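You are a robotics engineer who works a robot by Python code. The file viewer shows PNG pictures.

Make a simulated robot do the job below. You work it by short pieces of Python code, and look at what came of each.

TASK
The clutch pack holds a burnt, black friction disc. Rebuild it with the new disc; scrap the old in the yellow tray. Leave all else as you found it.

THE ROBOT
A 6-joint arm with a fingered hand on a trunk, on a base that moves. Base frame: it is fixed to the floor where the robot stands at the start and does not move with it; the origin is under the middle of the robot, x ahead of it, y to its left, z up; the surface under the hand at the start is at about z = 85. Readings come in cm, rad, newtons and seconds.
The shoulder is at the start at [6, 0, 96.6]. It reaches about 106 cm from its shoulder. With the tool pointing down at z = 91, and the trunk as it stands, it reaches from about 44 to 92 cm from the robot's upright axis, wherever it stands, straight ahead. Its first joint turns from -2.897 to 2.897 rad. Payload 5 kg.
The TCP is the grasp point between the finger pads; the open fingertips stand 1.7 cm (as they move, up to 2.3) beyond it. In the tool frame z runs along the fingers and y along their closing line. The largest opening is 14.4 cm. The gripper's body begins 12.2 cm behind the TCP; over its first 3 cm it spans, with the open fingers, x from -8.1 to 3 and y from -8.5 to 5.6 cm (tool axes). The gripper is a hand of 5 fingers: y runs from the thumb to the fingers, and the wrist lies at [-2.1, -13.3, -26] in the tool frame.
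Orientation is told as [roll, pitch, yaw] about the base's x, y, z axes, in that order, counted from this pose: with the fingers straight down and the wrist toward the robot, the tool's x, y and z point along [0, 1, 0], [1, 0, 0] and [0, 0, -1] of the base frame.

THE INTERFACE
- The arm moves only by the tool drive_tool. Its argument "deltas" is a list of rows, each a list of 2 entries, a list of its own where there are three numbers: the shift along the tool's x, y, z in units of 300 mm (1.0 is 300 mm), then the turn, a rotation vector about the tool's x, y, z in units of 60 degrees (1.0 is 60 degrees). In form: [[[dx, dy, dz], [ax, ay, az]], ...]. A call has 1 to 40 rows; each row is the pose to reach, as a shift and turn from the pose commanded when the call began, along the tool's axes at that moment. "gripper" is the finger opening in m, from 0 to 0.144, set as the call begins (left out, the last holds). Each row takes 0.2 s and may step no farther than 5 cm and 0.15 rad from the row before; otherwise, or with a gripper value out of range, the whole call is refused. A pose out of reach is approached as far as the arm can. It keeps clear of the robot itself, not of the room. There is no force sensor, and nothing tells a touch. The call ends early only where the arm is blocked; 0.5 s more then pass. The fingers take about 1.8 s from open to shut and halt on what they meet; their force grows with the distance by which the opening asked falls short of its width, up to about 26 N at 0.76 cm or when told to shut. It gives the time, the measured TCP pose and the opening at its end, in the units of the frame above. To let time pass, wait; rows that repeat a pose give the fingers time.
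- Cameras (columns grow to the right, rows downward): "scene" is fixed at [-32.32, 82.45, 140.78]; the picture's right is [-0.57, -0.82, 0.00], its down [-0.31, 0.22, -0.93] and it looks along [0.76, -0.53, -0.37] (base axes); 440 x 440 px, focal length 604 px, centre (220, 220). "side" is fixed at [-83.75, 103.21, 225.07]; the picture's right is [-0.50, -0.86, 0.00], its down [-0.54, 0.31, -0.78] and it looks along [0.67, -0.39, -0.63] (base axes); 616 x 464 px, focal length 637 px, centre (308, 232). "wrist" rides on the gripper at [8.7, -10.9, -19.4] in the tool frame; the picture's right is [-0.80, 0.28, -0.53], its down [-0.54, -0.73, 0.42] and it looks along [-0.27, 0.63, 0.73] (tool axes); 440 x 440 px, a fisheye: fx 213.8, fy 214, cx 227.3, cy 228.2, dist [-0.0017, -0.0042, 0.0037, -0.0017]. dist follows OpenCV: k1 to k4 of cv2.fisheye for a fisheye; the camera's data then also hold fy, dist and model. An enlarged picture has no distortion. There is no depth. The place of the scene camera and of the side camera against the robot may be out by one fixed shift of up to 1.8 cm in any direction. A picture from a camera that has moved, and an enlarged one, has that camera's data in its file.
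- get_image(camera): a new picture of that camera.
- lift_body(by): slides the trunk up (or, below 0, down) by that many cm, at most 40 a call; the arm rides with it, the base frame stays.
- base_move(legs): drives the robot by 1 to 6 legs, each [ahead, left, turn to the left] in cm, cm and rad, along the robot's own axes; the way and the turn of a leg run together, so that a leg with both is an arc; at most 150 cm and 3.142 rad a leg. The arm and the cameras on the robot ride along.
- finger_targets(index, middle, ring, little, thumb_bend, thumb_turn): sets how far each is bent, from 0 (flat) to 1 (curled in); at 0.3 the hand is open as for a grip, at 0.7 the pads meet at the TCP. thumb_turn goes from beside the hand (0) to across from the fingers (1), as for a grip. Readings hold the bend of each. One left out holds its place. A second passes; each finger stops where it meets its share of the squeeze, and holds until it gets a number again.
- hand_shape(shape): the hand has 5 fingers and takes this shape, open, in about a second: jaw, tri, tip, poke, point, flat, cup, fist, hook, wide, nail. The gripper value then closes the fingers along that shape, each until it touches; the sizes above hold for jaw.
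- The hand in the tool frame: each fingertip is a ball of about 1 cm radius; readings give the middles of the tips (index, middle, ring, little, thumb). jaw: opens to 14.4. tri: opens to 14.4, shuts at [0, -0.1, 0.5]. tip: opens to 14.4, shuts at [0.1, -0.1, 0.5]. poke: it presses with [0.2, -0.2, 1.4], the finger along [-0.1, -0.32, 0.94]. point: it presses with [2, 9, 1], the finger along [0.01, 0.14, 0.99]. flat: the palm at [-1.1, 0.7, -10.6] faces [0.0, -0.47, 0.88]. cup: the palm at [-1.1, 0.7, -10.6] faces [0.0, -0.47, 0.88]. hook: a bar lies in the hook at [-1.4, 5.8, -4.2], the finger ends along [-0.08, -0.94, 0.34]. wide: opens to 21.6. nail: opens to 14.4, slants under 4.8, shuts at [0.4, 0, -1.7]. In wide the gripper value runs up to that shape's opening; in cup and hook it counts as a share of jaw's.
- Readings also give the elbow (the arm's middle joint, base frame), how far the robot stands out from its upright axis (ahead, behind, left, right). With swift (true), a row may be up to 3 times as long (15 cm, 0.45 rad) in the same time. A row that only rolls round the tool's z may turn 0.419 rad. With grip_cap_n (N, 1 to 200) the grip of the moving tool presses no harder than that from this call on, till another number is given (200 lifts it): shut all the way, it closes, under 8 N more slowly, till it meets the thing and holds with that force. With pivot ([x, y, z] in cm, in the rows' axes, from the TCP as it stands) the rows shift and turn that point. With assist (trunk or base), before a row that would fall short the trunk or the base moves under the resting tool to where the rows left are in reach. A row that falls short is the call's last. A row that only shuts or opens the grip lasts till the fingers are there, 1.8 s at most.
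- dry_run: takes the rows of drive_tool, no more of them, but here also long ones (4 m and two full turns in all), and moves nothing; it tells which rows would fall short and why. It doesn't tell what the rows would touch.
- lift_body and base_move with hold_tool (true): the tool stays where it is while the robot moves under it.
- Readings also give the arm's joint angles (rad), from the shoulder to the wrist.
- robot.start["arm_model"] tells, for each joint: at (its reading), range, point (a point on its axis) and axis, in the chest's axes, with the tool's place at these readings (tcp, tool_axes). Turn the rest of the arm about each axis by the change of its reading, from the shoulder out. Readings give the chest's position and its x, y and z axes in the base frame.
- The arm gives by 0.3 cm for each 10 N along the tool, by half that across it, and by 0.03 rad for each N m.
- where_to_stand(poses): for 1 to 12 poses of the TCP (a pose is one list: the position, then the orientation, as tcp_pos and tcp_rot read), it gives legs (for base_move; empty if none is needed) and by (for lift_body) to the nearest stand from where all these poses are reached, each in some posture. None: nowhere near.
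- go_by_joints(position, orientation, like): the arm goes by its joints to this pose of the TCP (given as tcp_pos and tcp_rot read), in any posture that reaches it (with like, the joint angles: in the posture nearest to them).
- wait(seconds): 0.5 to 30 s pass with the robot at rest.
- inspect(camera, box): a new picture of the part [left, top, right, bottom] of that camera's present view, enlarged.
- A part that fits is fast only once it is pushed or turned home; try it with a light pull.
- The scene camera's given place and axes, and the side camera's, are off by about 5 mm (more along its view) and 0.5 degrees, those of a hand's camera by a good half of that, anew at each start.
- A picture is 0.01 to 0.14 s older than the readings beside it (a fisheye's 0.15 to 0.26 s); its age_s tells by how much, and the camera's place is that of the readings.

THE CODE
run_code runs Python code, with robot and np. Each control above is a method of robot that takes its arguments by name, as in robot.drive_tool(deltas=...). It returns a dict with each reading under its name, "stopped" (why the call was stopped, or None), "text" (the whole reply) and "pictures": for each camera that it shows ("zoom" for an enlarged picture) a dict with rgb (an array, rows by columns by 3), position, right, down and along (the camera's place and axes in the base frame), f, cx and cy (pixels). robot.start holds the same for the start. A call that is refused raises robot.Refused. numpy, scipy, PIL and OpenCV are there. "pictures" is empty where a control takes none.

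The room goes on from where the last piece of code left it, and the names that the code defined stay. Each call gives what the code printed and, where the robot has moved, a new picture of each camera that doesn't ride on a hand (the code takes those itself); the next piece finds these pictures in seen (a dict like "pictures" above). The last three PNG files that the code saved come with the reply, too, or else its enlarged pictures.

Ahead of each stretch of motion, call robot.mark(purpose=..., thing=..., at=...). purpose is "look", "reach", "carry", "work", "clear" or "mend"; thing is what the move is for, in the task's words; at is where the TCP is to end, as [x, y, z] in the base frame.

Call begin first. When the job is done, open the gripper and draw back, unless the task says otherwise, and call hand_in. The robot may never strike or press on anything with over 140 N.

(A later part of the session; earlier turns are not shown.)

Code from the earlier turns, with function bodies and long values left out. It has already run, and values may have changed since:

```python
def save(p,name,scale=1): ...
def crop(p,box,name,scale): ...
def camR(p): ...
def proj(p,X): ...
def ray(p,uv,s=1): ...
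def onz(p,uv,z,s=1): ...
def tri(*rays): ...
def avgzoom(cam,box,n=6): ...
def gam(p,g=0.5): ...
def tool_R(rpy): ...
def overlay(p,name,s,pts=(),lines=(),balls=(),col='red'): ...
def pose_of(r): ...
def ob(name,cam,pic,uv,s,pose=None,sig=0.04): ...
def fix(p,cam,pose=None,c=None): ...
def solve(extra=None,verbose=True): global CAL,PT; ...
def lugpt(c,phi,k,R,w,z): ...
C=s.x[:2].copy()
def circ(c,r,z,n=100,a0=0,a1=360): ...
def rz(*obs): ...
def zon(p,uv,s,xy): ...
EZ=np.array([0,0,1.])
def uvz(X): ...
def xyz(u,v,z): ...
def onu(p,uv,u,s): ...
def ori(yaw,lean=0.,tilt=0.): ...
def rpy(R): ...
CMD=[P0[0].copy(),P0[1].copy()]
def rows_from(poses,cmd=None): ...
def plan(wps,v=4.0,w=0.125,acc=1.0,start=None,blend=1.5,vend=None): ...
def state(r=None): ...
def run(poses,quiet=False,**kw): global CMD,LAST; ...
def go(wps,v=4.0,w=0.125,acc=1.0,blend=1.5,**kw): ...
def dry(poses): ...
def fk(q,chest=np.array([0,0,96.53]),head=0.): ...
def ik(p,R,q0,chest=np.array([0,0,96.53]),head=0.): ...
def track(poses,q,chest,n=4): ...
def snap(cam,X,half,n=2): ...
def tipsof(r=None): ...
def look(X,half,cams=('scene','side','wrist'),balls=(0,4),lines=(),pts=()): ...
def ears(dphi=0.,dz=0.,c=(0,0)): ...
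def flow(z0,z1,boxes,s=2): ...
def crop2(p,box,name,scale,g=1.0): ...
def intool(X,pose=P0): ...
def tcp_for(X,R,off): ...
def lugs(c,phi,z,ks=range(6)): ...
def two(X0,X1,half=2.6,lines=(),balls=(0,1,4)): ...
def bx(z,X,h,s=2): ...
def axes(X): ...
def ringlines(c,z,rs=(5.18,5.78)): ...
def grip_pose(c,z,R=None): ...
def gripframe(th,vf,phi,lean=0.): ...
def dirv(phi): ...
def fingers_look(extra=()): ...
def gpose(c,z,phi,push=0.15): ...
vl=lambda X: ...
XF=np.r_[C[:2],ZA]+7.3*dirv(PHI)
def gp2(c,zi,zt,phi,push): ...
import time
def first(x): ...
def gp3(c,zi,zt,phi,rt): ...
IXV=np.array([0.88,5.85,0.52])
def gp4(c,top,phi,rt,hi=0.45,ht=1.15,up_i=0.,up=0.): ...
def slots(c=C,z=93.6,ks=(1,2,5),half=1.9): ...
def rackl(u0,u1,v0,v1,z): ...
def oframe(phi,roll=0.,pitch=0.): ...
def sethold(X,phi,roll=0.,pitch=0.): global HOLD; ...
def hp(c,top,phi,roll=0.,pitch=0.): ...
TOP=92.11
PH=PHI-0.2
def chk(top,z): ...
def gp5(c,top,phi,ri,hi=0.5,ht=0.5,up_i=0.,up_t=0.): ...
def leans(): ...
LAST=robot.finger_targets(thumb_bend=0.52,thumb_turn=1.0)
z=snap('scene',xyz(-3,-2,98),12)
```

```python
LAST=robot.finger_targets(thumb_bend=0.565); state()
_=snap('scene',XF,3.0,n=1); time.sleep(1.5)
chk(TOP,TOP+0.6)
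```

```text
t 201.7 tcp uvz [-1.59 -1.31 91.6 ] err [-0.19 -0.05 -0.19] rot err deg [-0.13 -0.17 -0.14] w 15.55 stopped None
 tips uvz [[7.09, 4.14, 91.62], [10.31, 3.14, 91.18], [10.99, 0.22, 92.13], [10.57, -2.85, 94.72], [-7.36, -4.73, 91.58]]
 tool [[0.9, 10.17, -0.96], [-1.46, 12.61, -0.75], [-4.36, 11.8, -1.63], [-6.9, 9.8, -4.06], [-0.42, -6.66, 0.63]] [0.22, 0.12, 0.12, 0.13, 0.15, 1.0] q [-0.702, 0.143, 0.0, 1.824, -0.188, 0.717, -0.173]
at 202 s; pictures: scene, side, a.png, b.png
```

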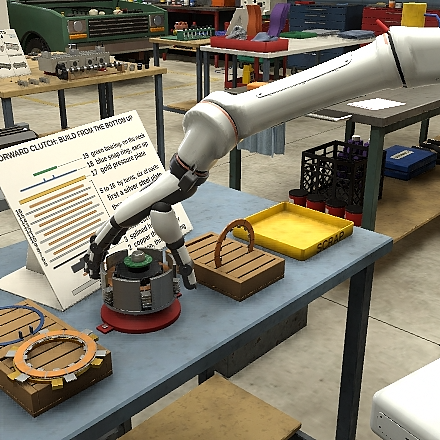

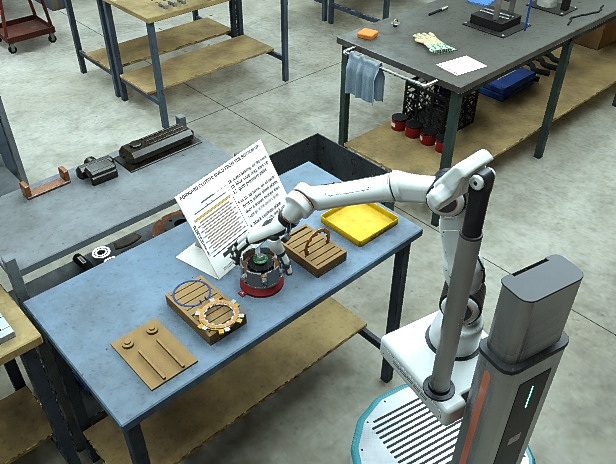

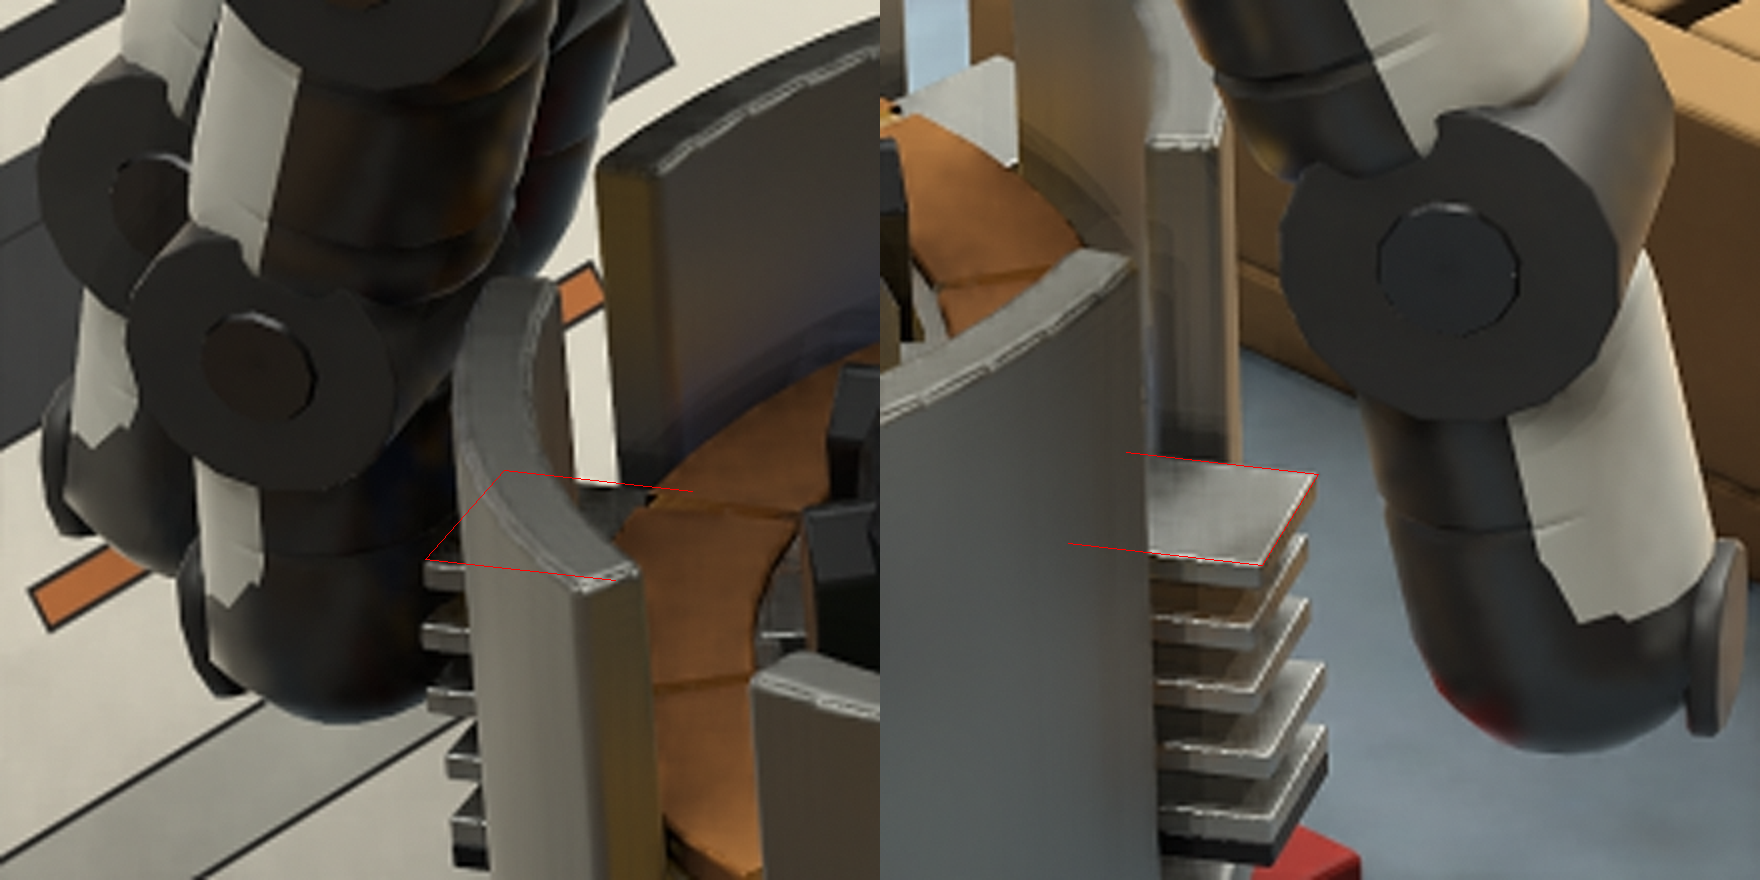

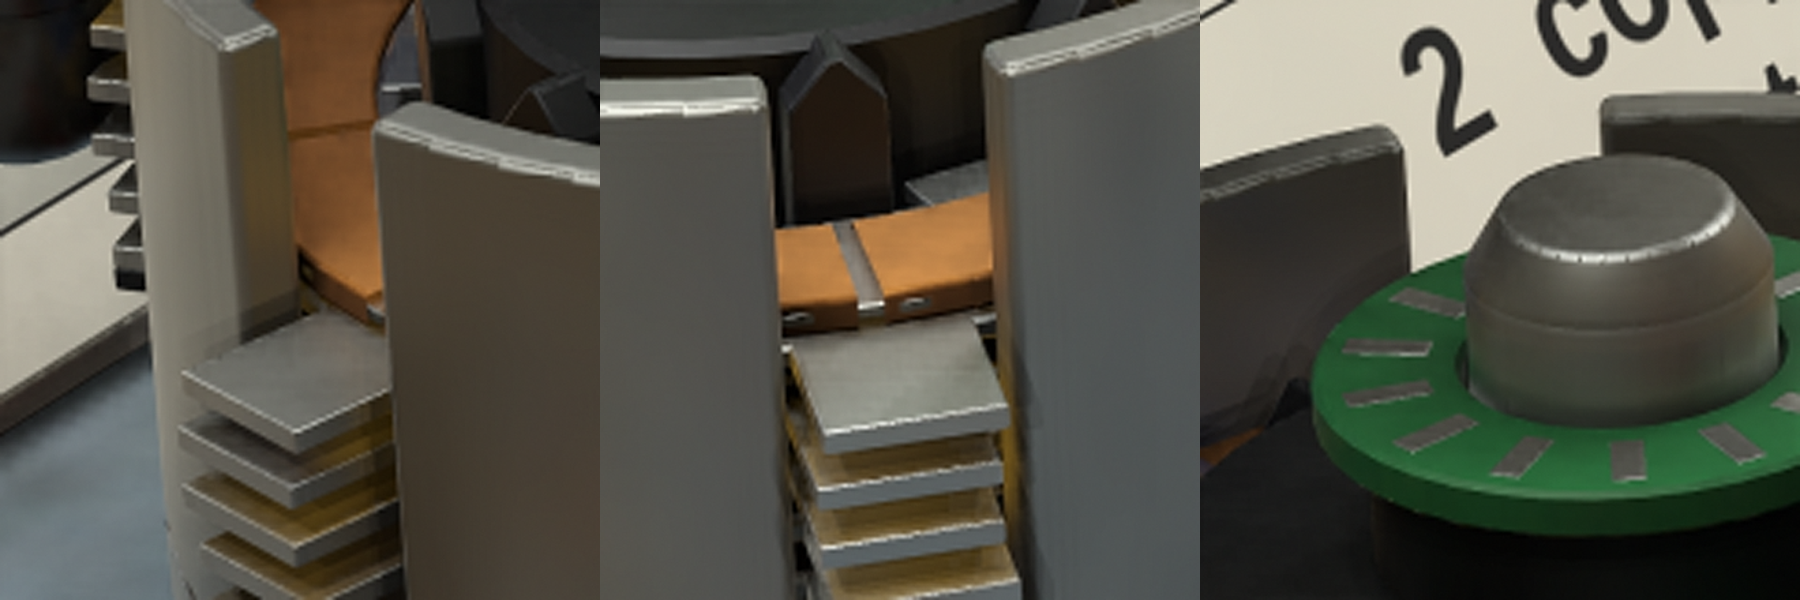

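```python
p=robot.get_image(camera='scene')['pictures']['scene']; save(p,'a.png',2)
z=snap('scene',np.r_[C,93],12); save(z,'b.png',2)
p=robot.get_image(camera='wrist')['pictures']['wrist']; save(p,'c.png',2)
```

```text
at 202 s; pictures: a.png, b.png, c.png
```

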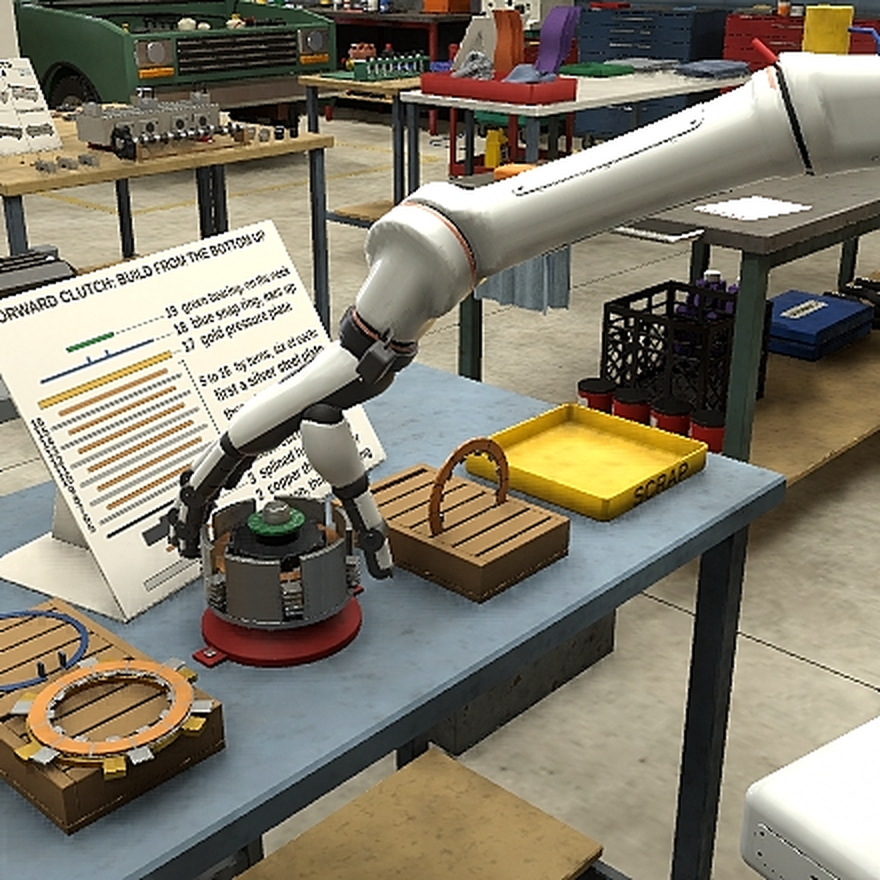

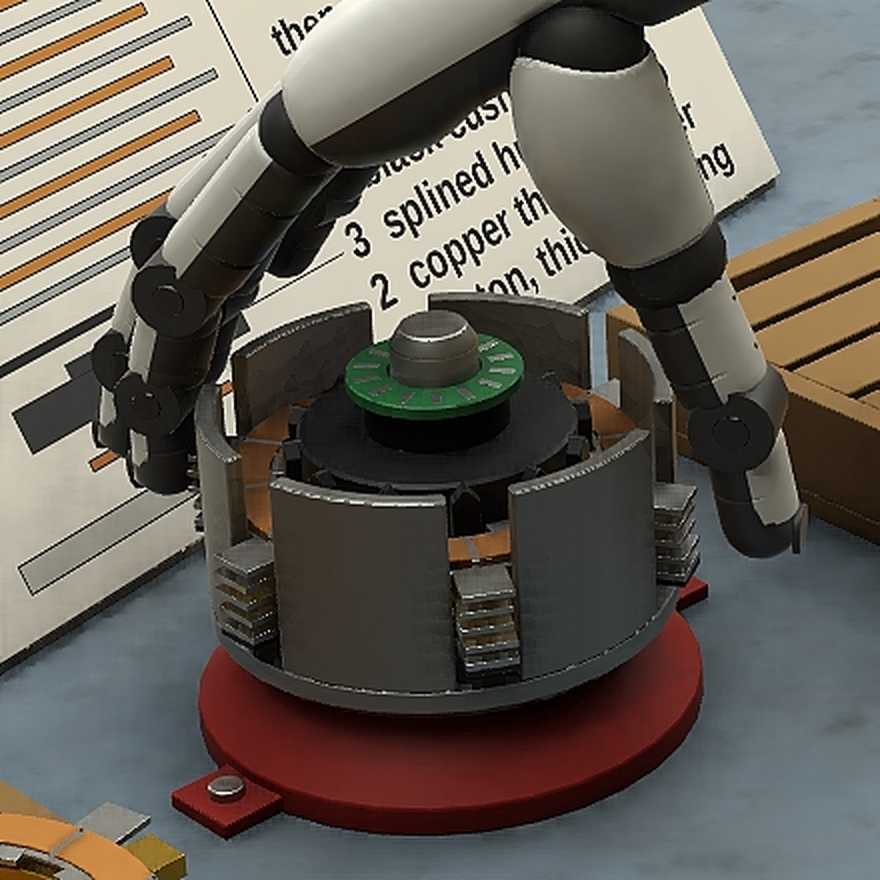

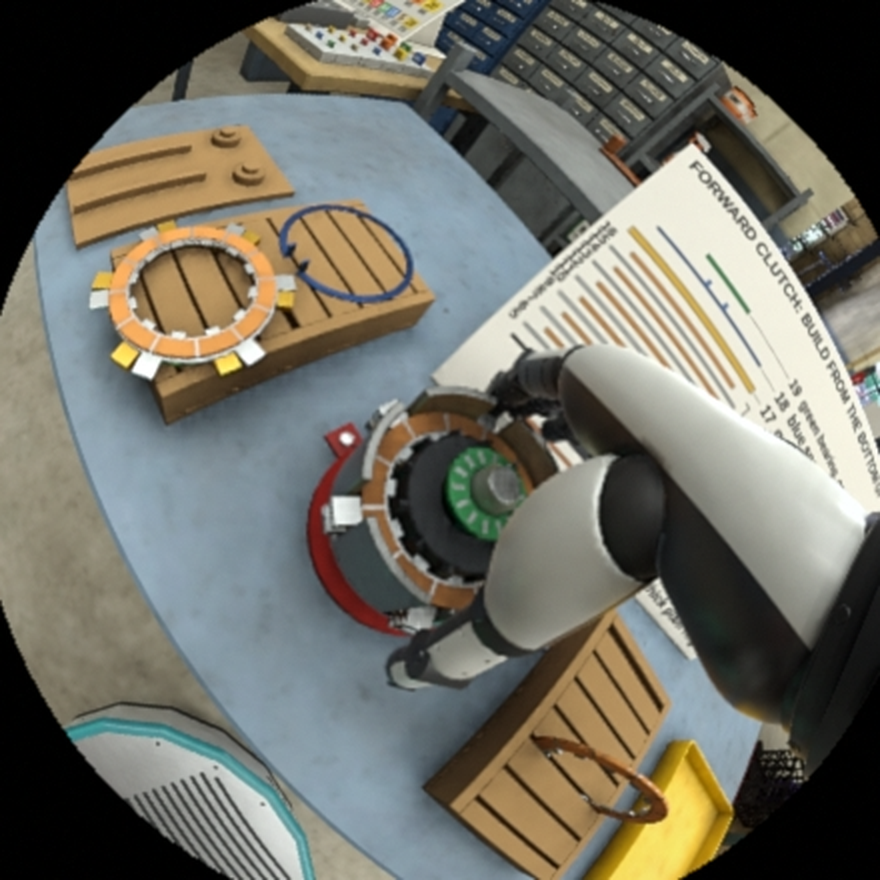

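```python
TOP=92.11
pA=gp4(C,TOP,PH,8.3,hi=0.7,ht=1.15); pB=gp4(C,TOP,PH,7.85,hi=0.7,ht=1.15)
print(uvz(CMD[0]),uvz(pA[0]),uvz(pB[0]),(pB[0]-CMD[0])@dirv(PH))
robot.mark(purpose='mend',thing='steel plate with friction disc',at=pB[0].tolist())
p1=CMD[0]+0.55*dirv(PH)+0.15*EZ
ps=plan([(p1,CMD[1])],v=1.0,acc=0.5); ps+= [ps[-1]]*(5-len(ps))
run(ps,gripper=0.165)
```

```text
[-1.78 -1.36 91.41] [ 1.25  0.1  91.39] [ 1.64  0.32 91.39] 3.8050186920984435
t 202.8 tcp uvz [-1.13 -1.07 91.86] err [-0.18 -0.02 -0.3 ] rot err deg [-0.36  0.16  0.04] w 16.53 stopped None
 tips uvz [[6.7, 3.92, 91.16], [7.82, 1.87, 91.2], [9.06, -0.25, 91.6], [9.7, -2.41, 94.29], [-9.36, -5.34, 93.0]]
 tool [[0.9, 9.26, -0.08], [-1.43, 9.33, -0.14], [-3.88, 9.44, -0.56], [-6.09, 8.81, -3.21], [-0.08, -9.34, -0.35]] [0.26, 0.26, 0.25, 0.22, 0.05, 0.98] q [-0.703, 0.154, 0.0, 1.806, -0.19, 0.719, -0.171]
at 203 s; pictures: scene, side
```

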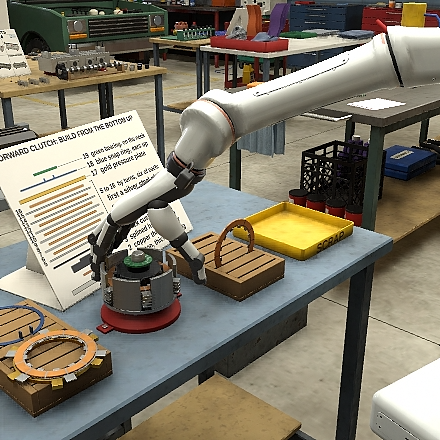

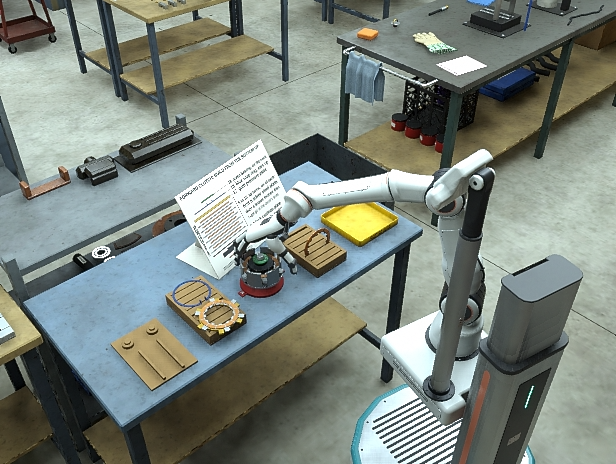

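```python
go([(pA[0]+0.15*EZ,pA[1]),(pB[0],pB[1],0.5)],v=2.0,w=0.08,acc=0.6,blend=0.3)
chk(TOP,92.3)
```

```text
t 204.3 tcp uvz [ 1.64  0.17 91.68] err [ 0.    0.15 -0.29] rot err deg [ 0.04 -0.25  0.33] w 16.56 stopped None
 tips uvz [[9.46, 5.01, 92.67], [10.59, 3.0, 92.63], [11.75, 0.83, 93.05], [11.88, -1.59, 95.63], [-6.76, -3.95, 91.26]]
 tool [[0.87, 9.21, -0.19], [-1.43, 9.33, -0.14], [-3.88, 9.44, -0.56], [-6.1, 8.71, -3.22], [0.03, -9.36, -0.39]] [0.27, 0.26, 0.25, 0.23, 0.06, 0.98] q [-0.705, 0.138, 0.0, 1.892, -0.148, 0.436, -0.056]
at 204 s; pictures: scene, side, a.png, b.png
```

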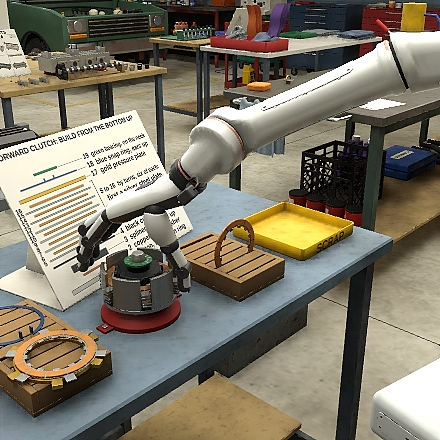

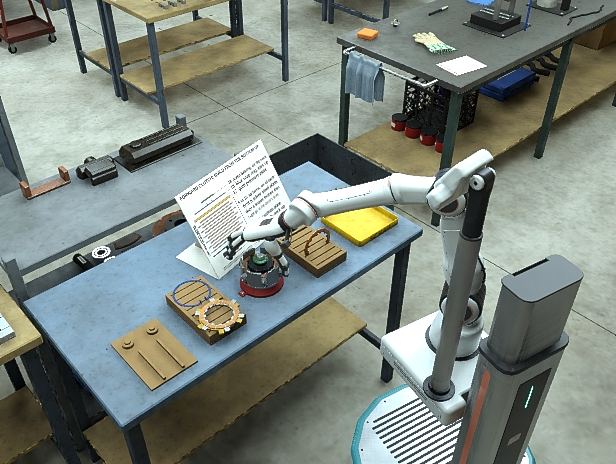

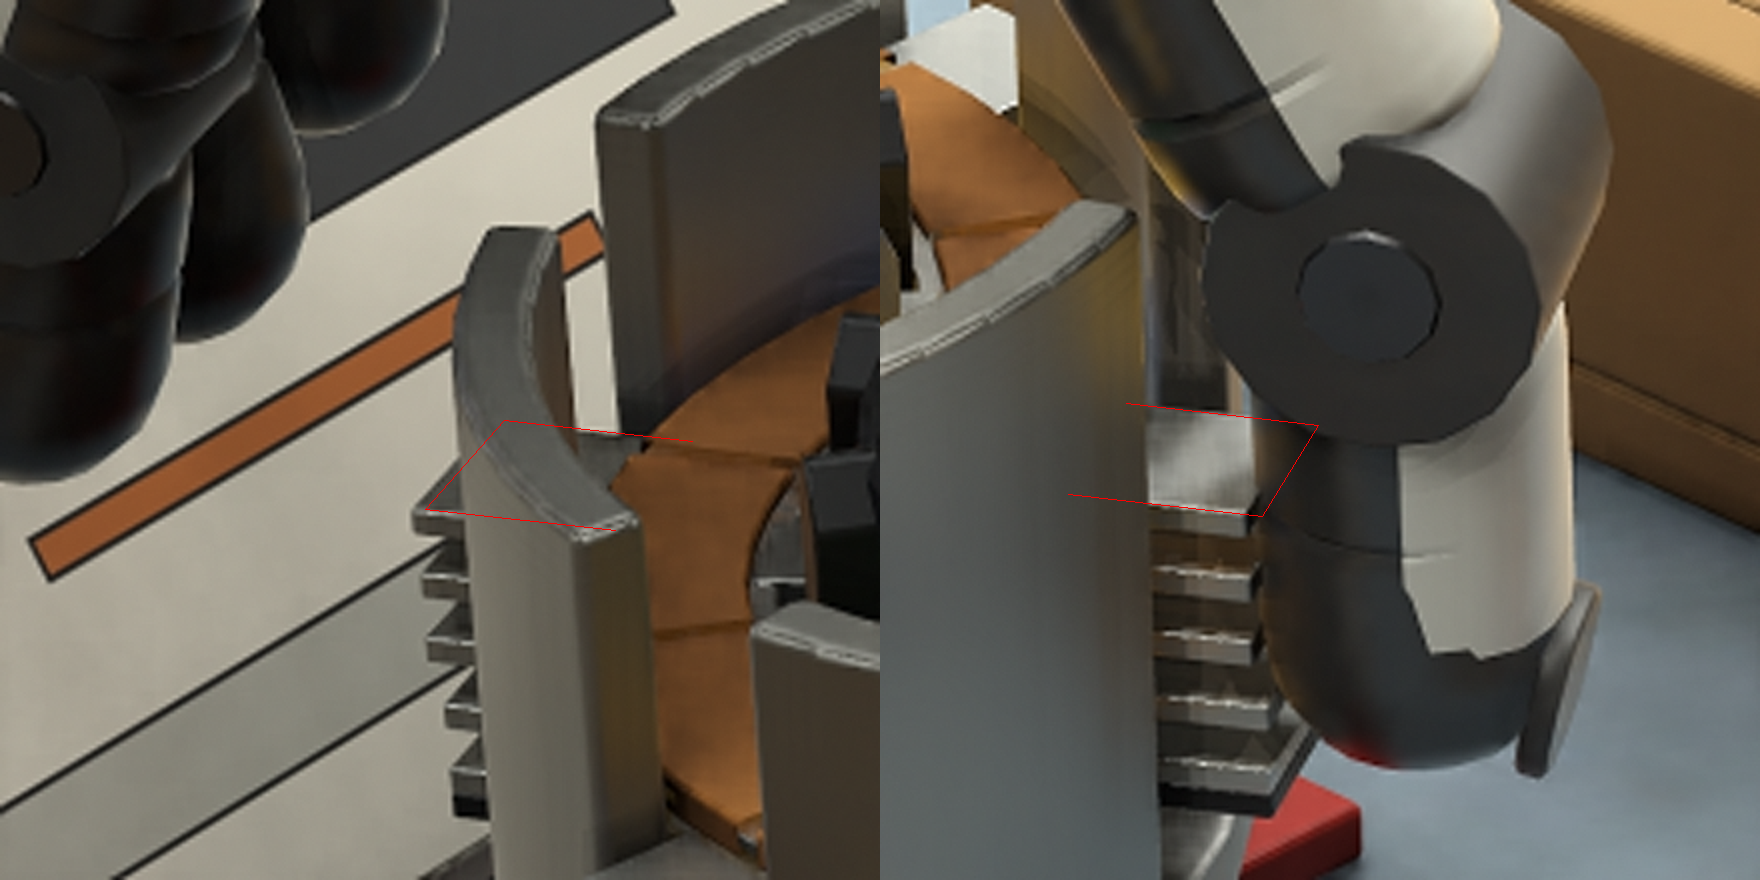

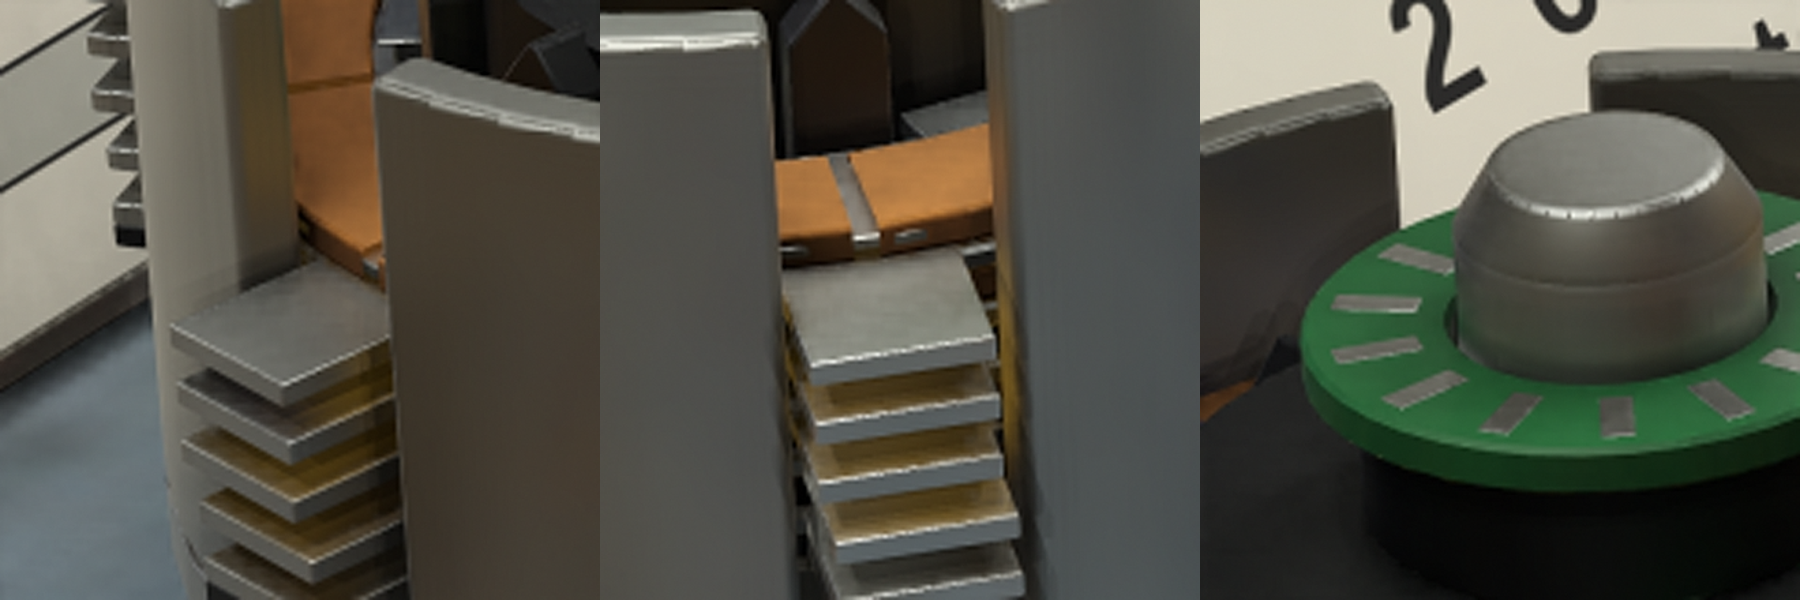

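```python
p,R=pose_of(LAST); print('index will be',uvz(p+R@IXV))
robot.mark(purpose='reach',thing='steel plate with friction disc',at=CMD[0].tolist())
LAST=robot.finger_targets(index=0.44); state()
snap('scene',np.r_[C,93],3,n=1); time.sleep(1)
chk(TOP,92.3)
```

```text
index will be [ 6.51  3.56 91.67]
t 205.4 tcp uvz [ 1.69  0.25 91.53] err [-0.04  0.07 -0.14] rot err deg [0.04 0.   0.23] w 14.11 stopped None
 tips uvz [[6.79, 3.79, 91.64], [10.63, 3.1, 92.52], [11.79, 0.93, 92.94], [11.91, -1.49, 95.52], [-6.81, -4.01, 91.12]]
 tool [[0.9, 6.13, 0.45], [-1.43, 9.33, -0.14], [-3.88, 9.44, -0.56], [-6.1, 8.71, -3.22], [-0.03, -9.5, -0.46]] [0.42, 0.26, 0.25, 0.23, 0.05, 0.98] q [-0.705, 0.138, 0.0, 1.892, -0.148, 0.433, -0.054]
at 205 s; pictures: scene, side, a.png, b.png
```

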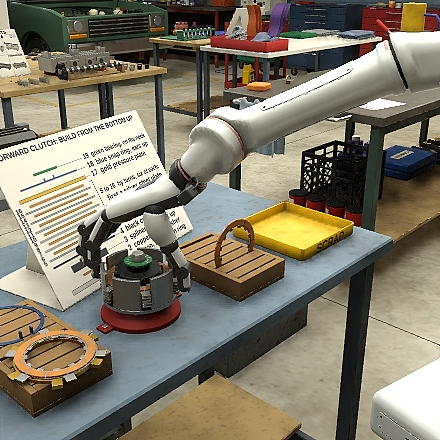

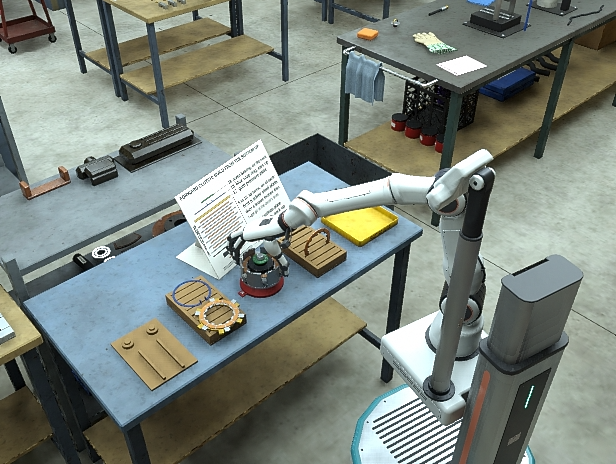

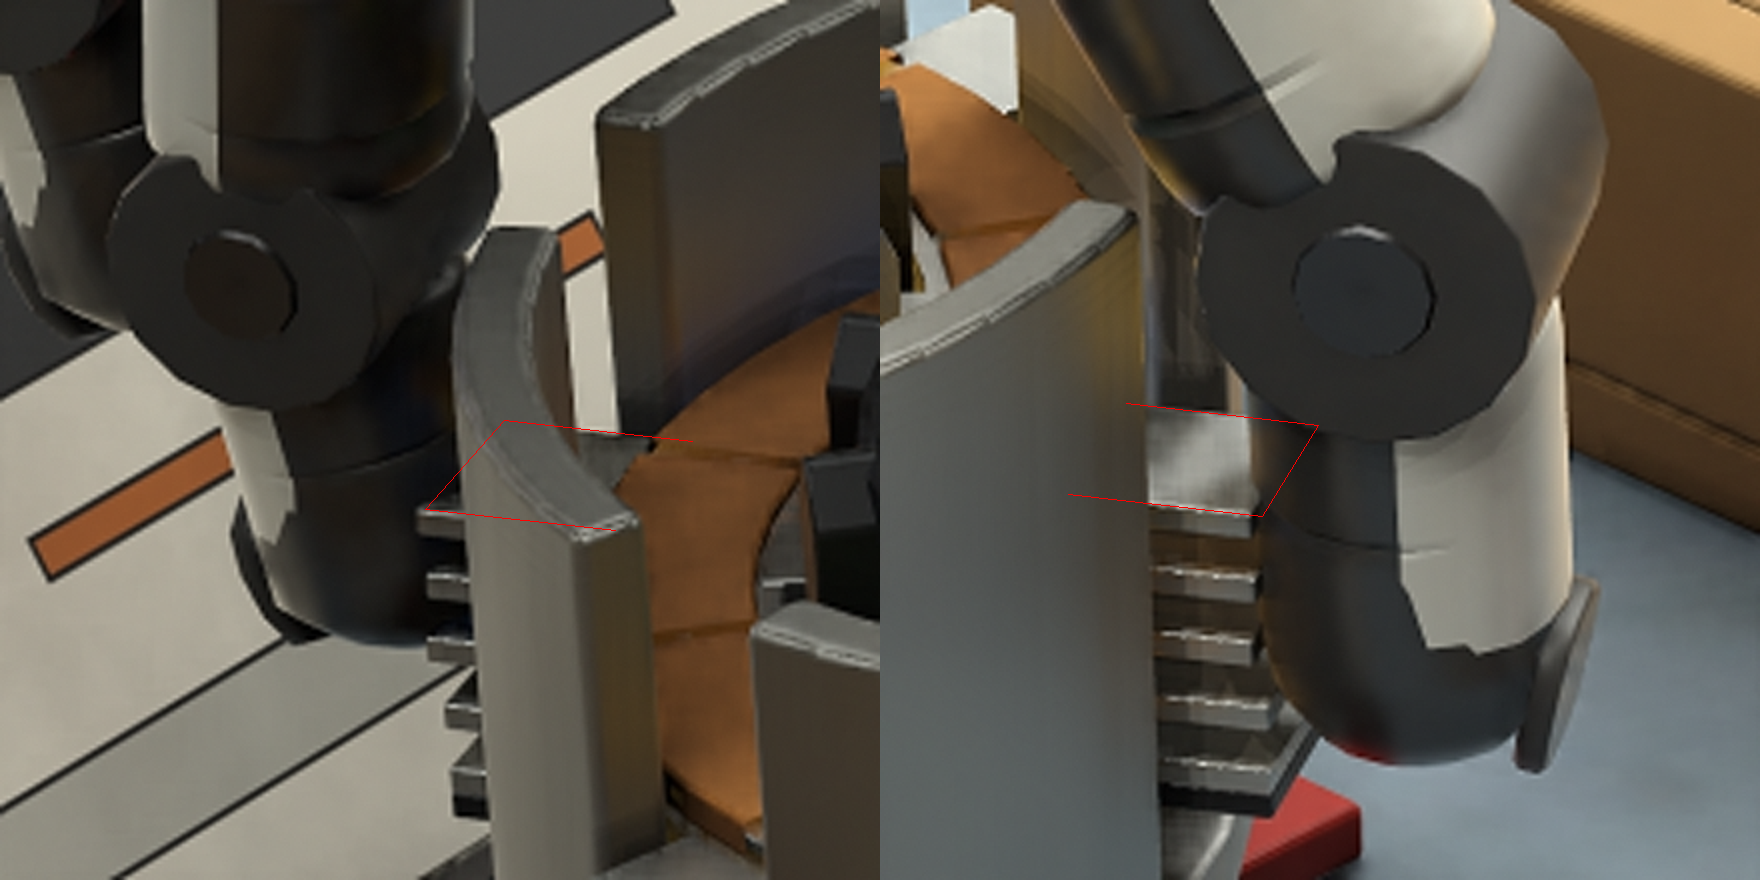

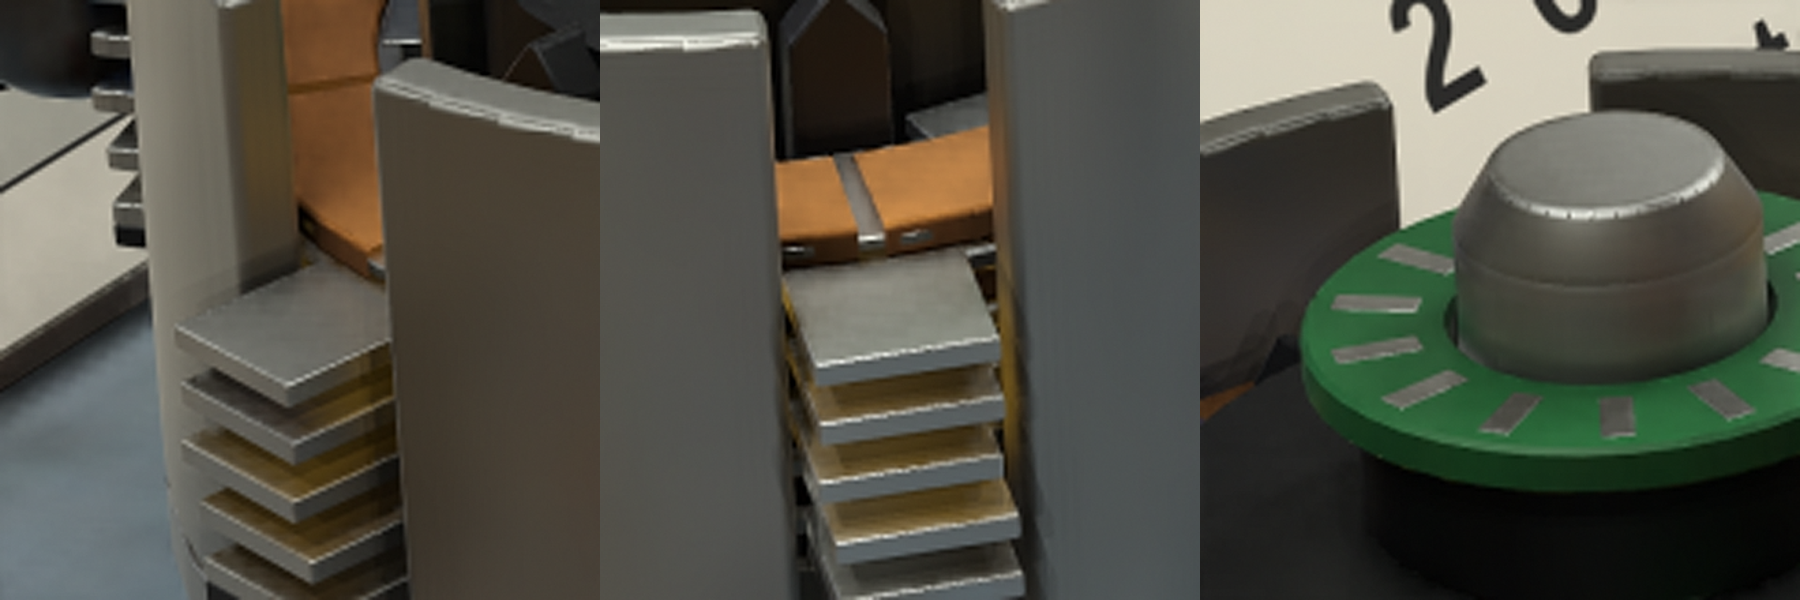

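```python
q=gp4(C,TOP,PH,7.75,hi=0.7,ht=1.15,up_i=0.8)
robot.mark(purpose='carry',thing='steel plate with friction disc',at=q[0].tolist())
go([q],v=0.3,w=0.02,acc=0.2)
chk(TOP,92.5)
```

```text
t 206.4 tcp uvz [ 1.82  0.36 92.02] err [-0.06  0.02 -0.13] rot err deg [-0.14 -0.23  0.28] w 13.87 stopped None
 tips uvz [[6.65, 3.79, 92.29], [10.71, 3.16, 93.49], [11.84, 0.99, 93.9], [11.93, -1.43, 96.41], [-6.66, -3.86, 91.1]]
 tool [[0.92, 5.83, 0.59], [-1.43, 9.33, -0.14], [-3.88, 9.44, -0.56], [-6.06, 8.82, -3.2], [-0.03, -9.5, -0.46]] [0.43, 0.26, 0.25, 0.23, 0.04, 0.97] q [-0.703, 0.11, 0.0, 1.939, -0.119, 0.346, -0.035]
at 206 s; pictures: scene, side, a.png, b.png
```

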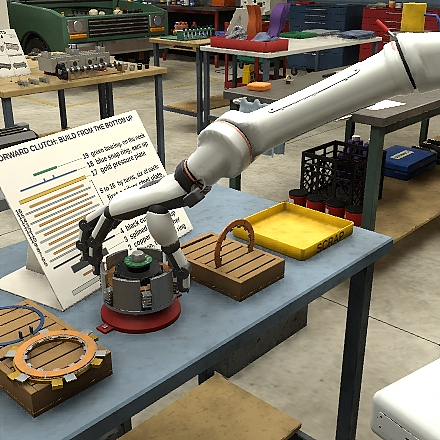

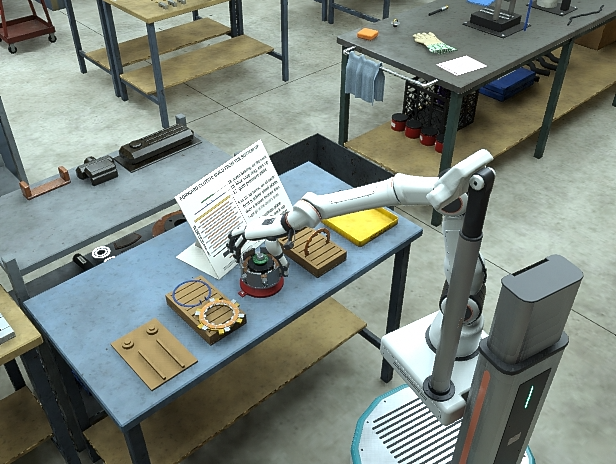

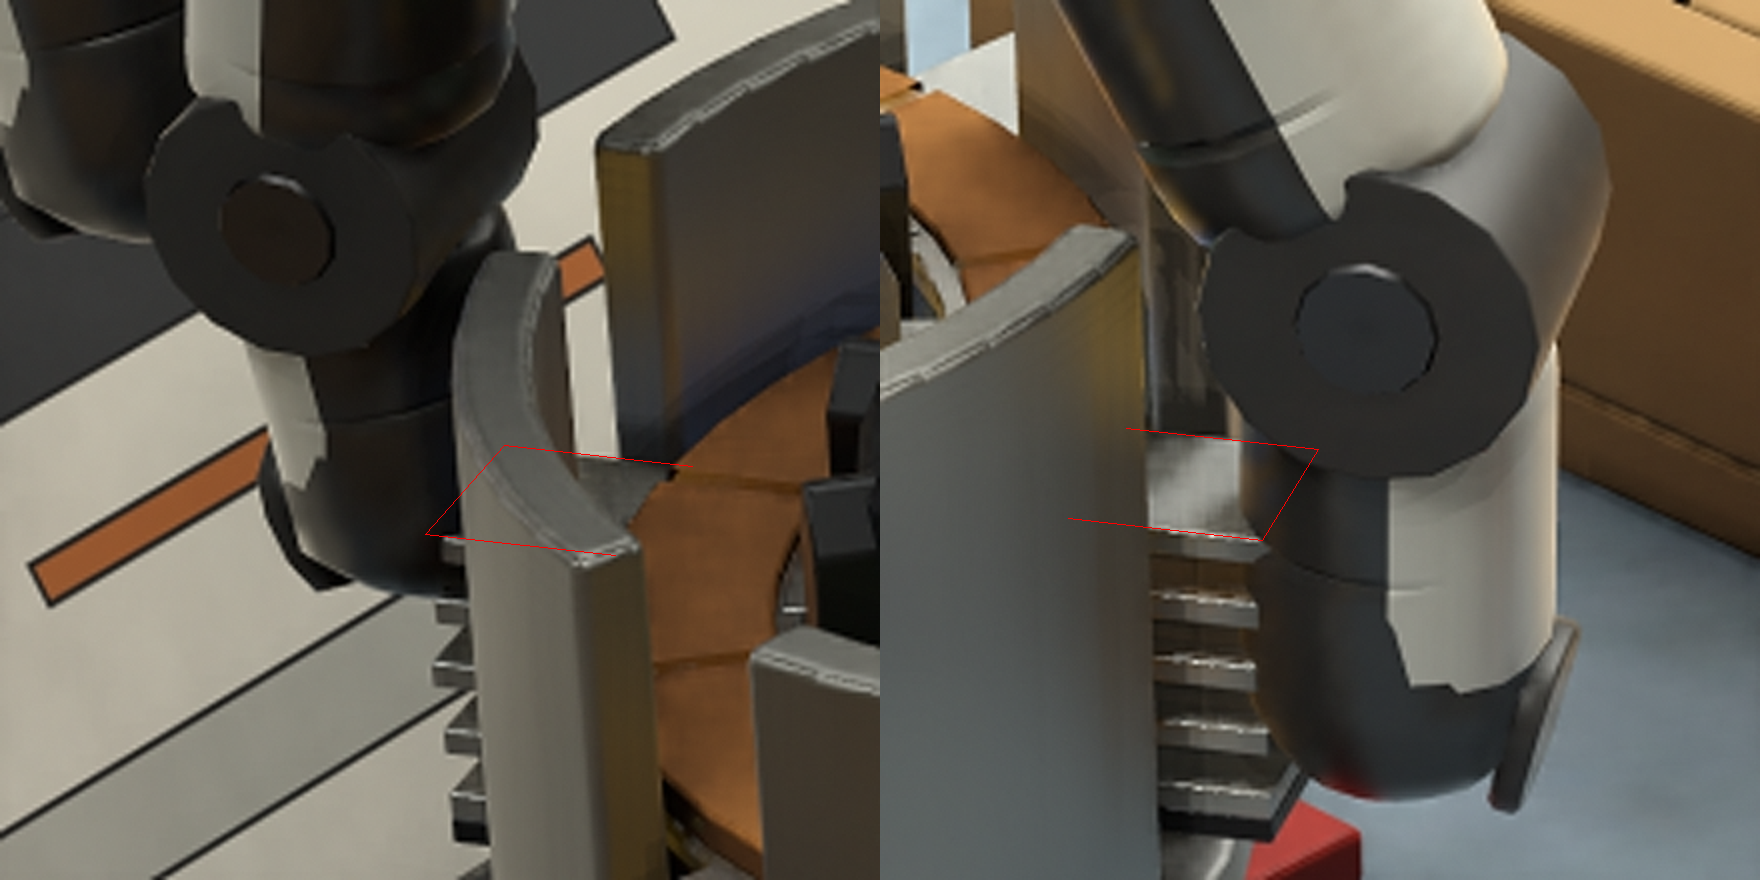

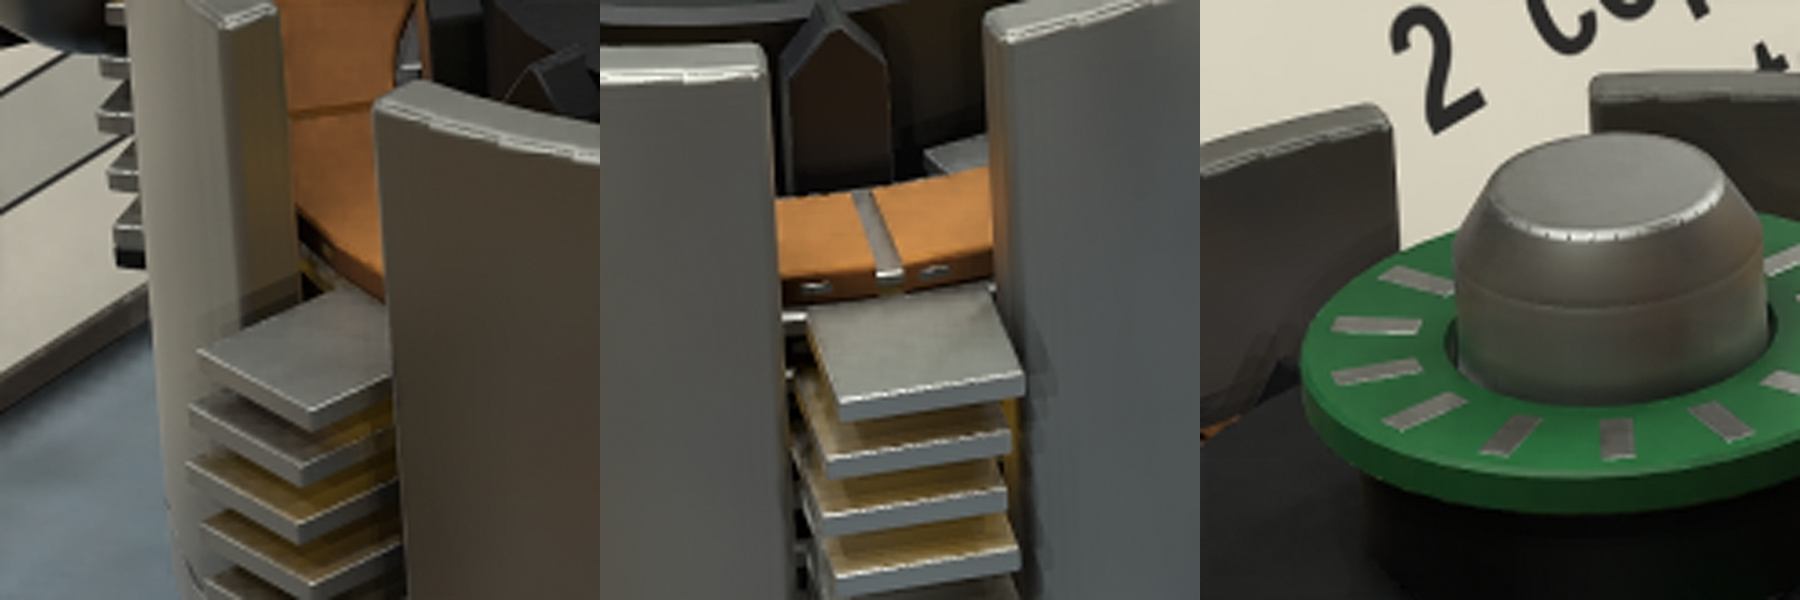

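```python
q=gp4(C,TOP,PH-0.2,7.62,hi=0.98,ht=1.15)
robot.mark(purpose='mend',thing='steel plate with friction disc',at=q[0].tolist())
go([q],v=0.5,w=0.03,acc=0.3)
chk(TOP,92.3)
```

```text
t 207.6 tcp uvz [ 1.73  0.55 91.52] err [ 0.12 -0.11 -0.3 ] rot err deg [-0.37  0.32  0.18] w 14.24 stopped None
 tips uvz [[6.84, 3.93, 91.4], [10.7, 3.37, 92.41], [11.85, 1.21, 92.83], [12.07, -1.13, 95.4], [-6.91, -3.72, 91.18]]
 tool [[0.77, 6.05, 0.61], [-1.43, 9.33, -0.14], [-3.88, 9.44, -0.56], [-6.06, 8.82, -3.2], [0.0, -9.63, -0.44]] [0.42, 0.26, 0.25, 0.23, 0.02, 0.97] q [-0.707, 0.15, 0.0, 1.874, -0.157, 0.45, -0.049]
at 208 s; pictures: scene, side, a.png, b.png
```

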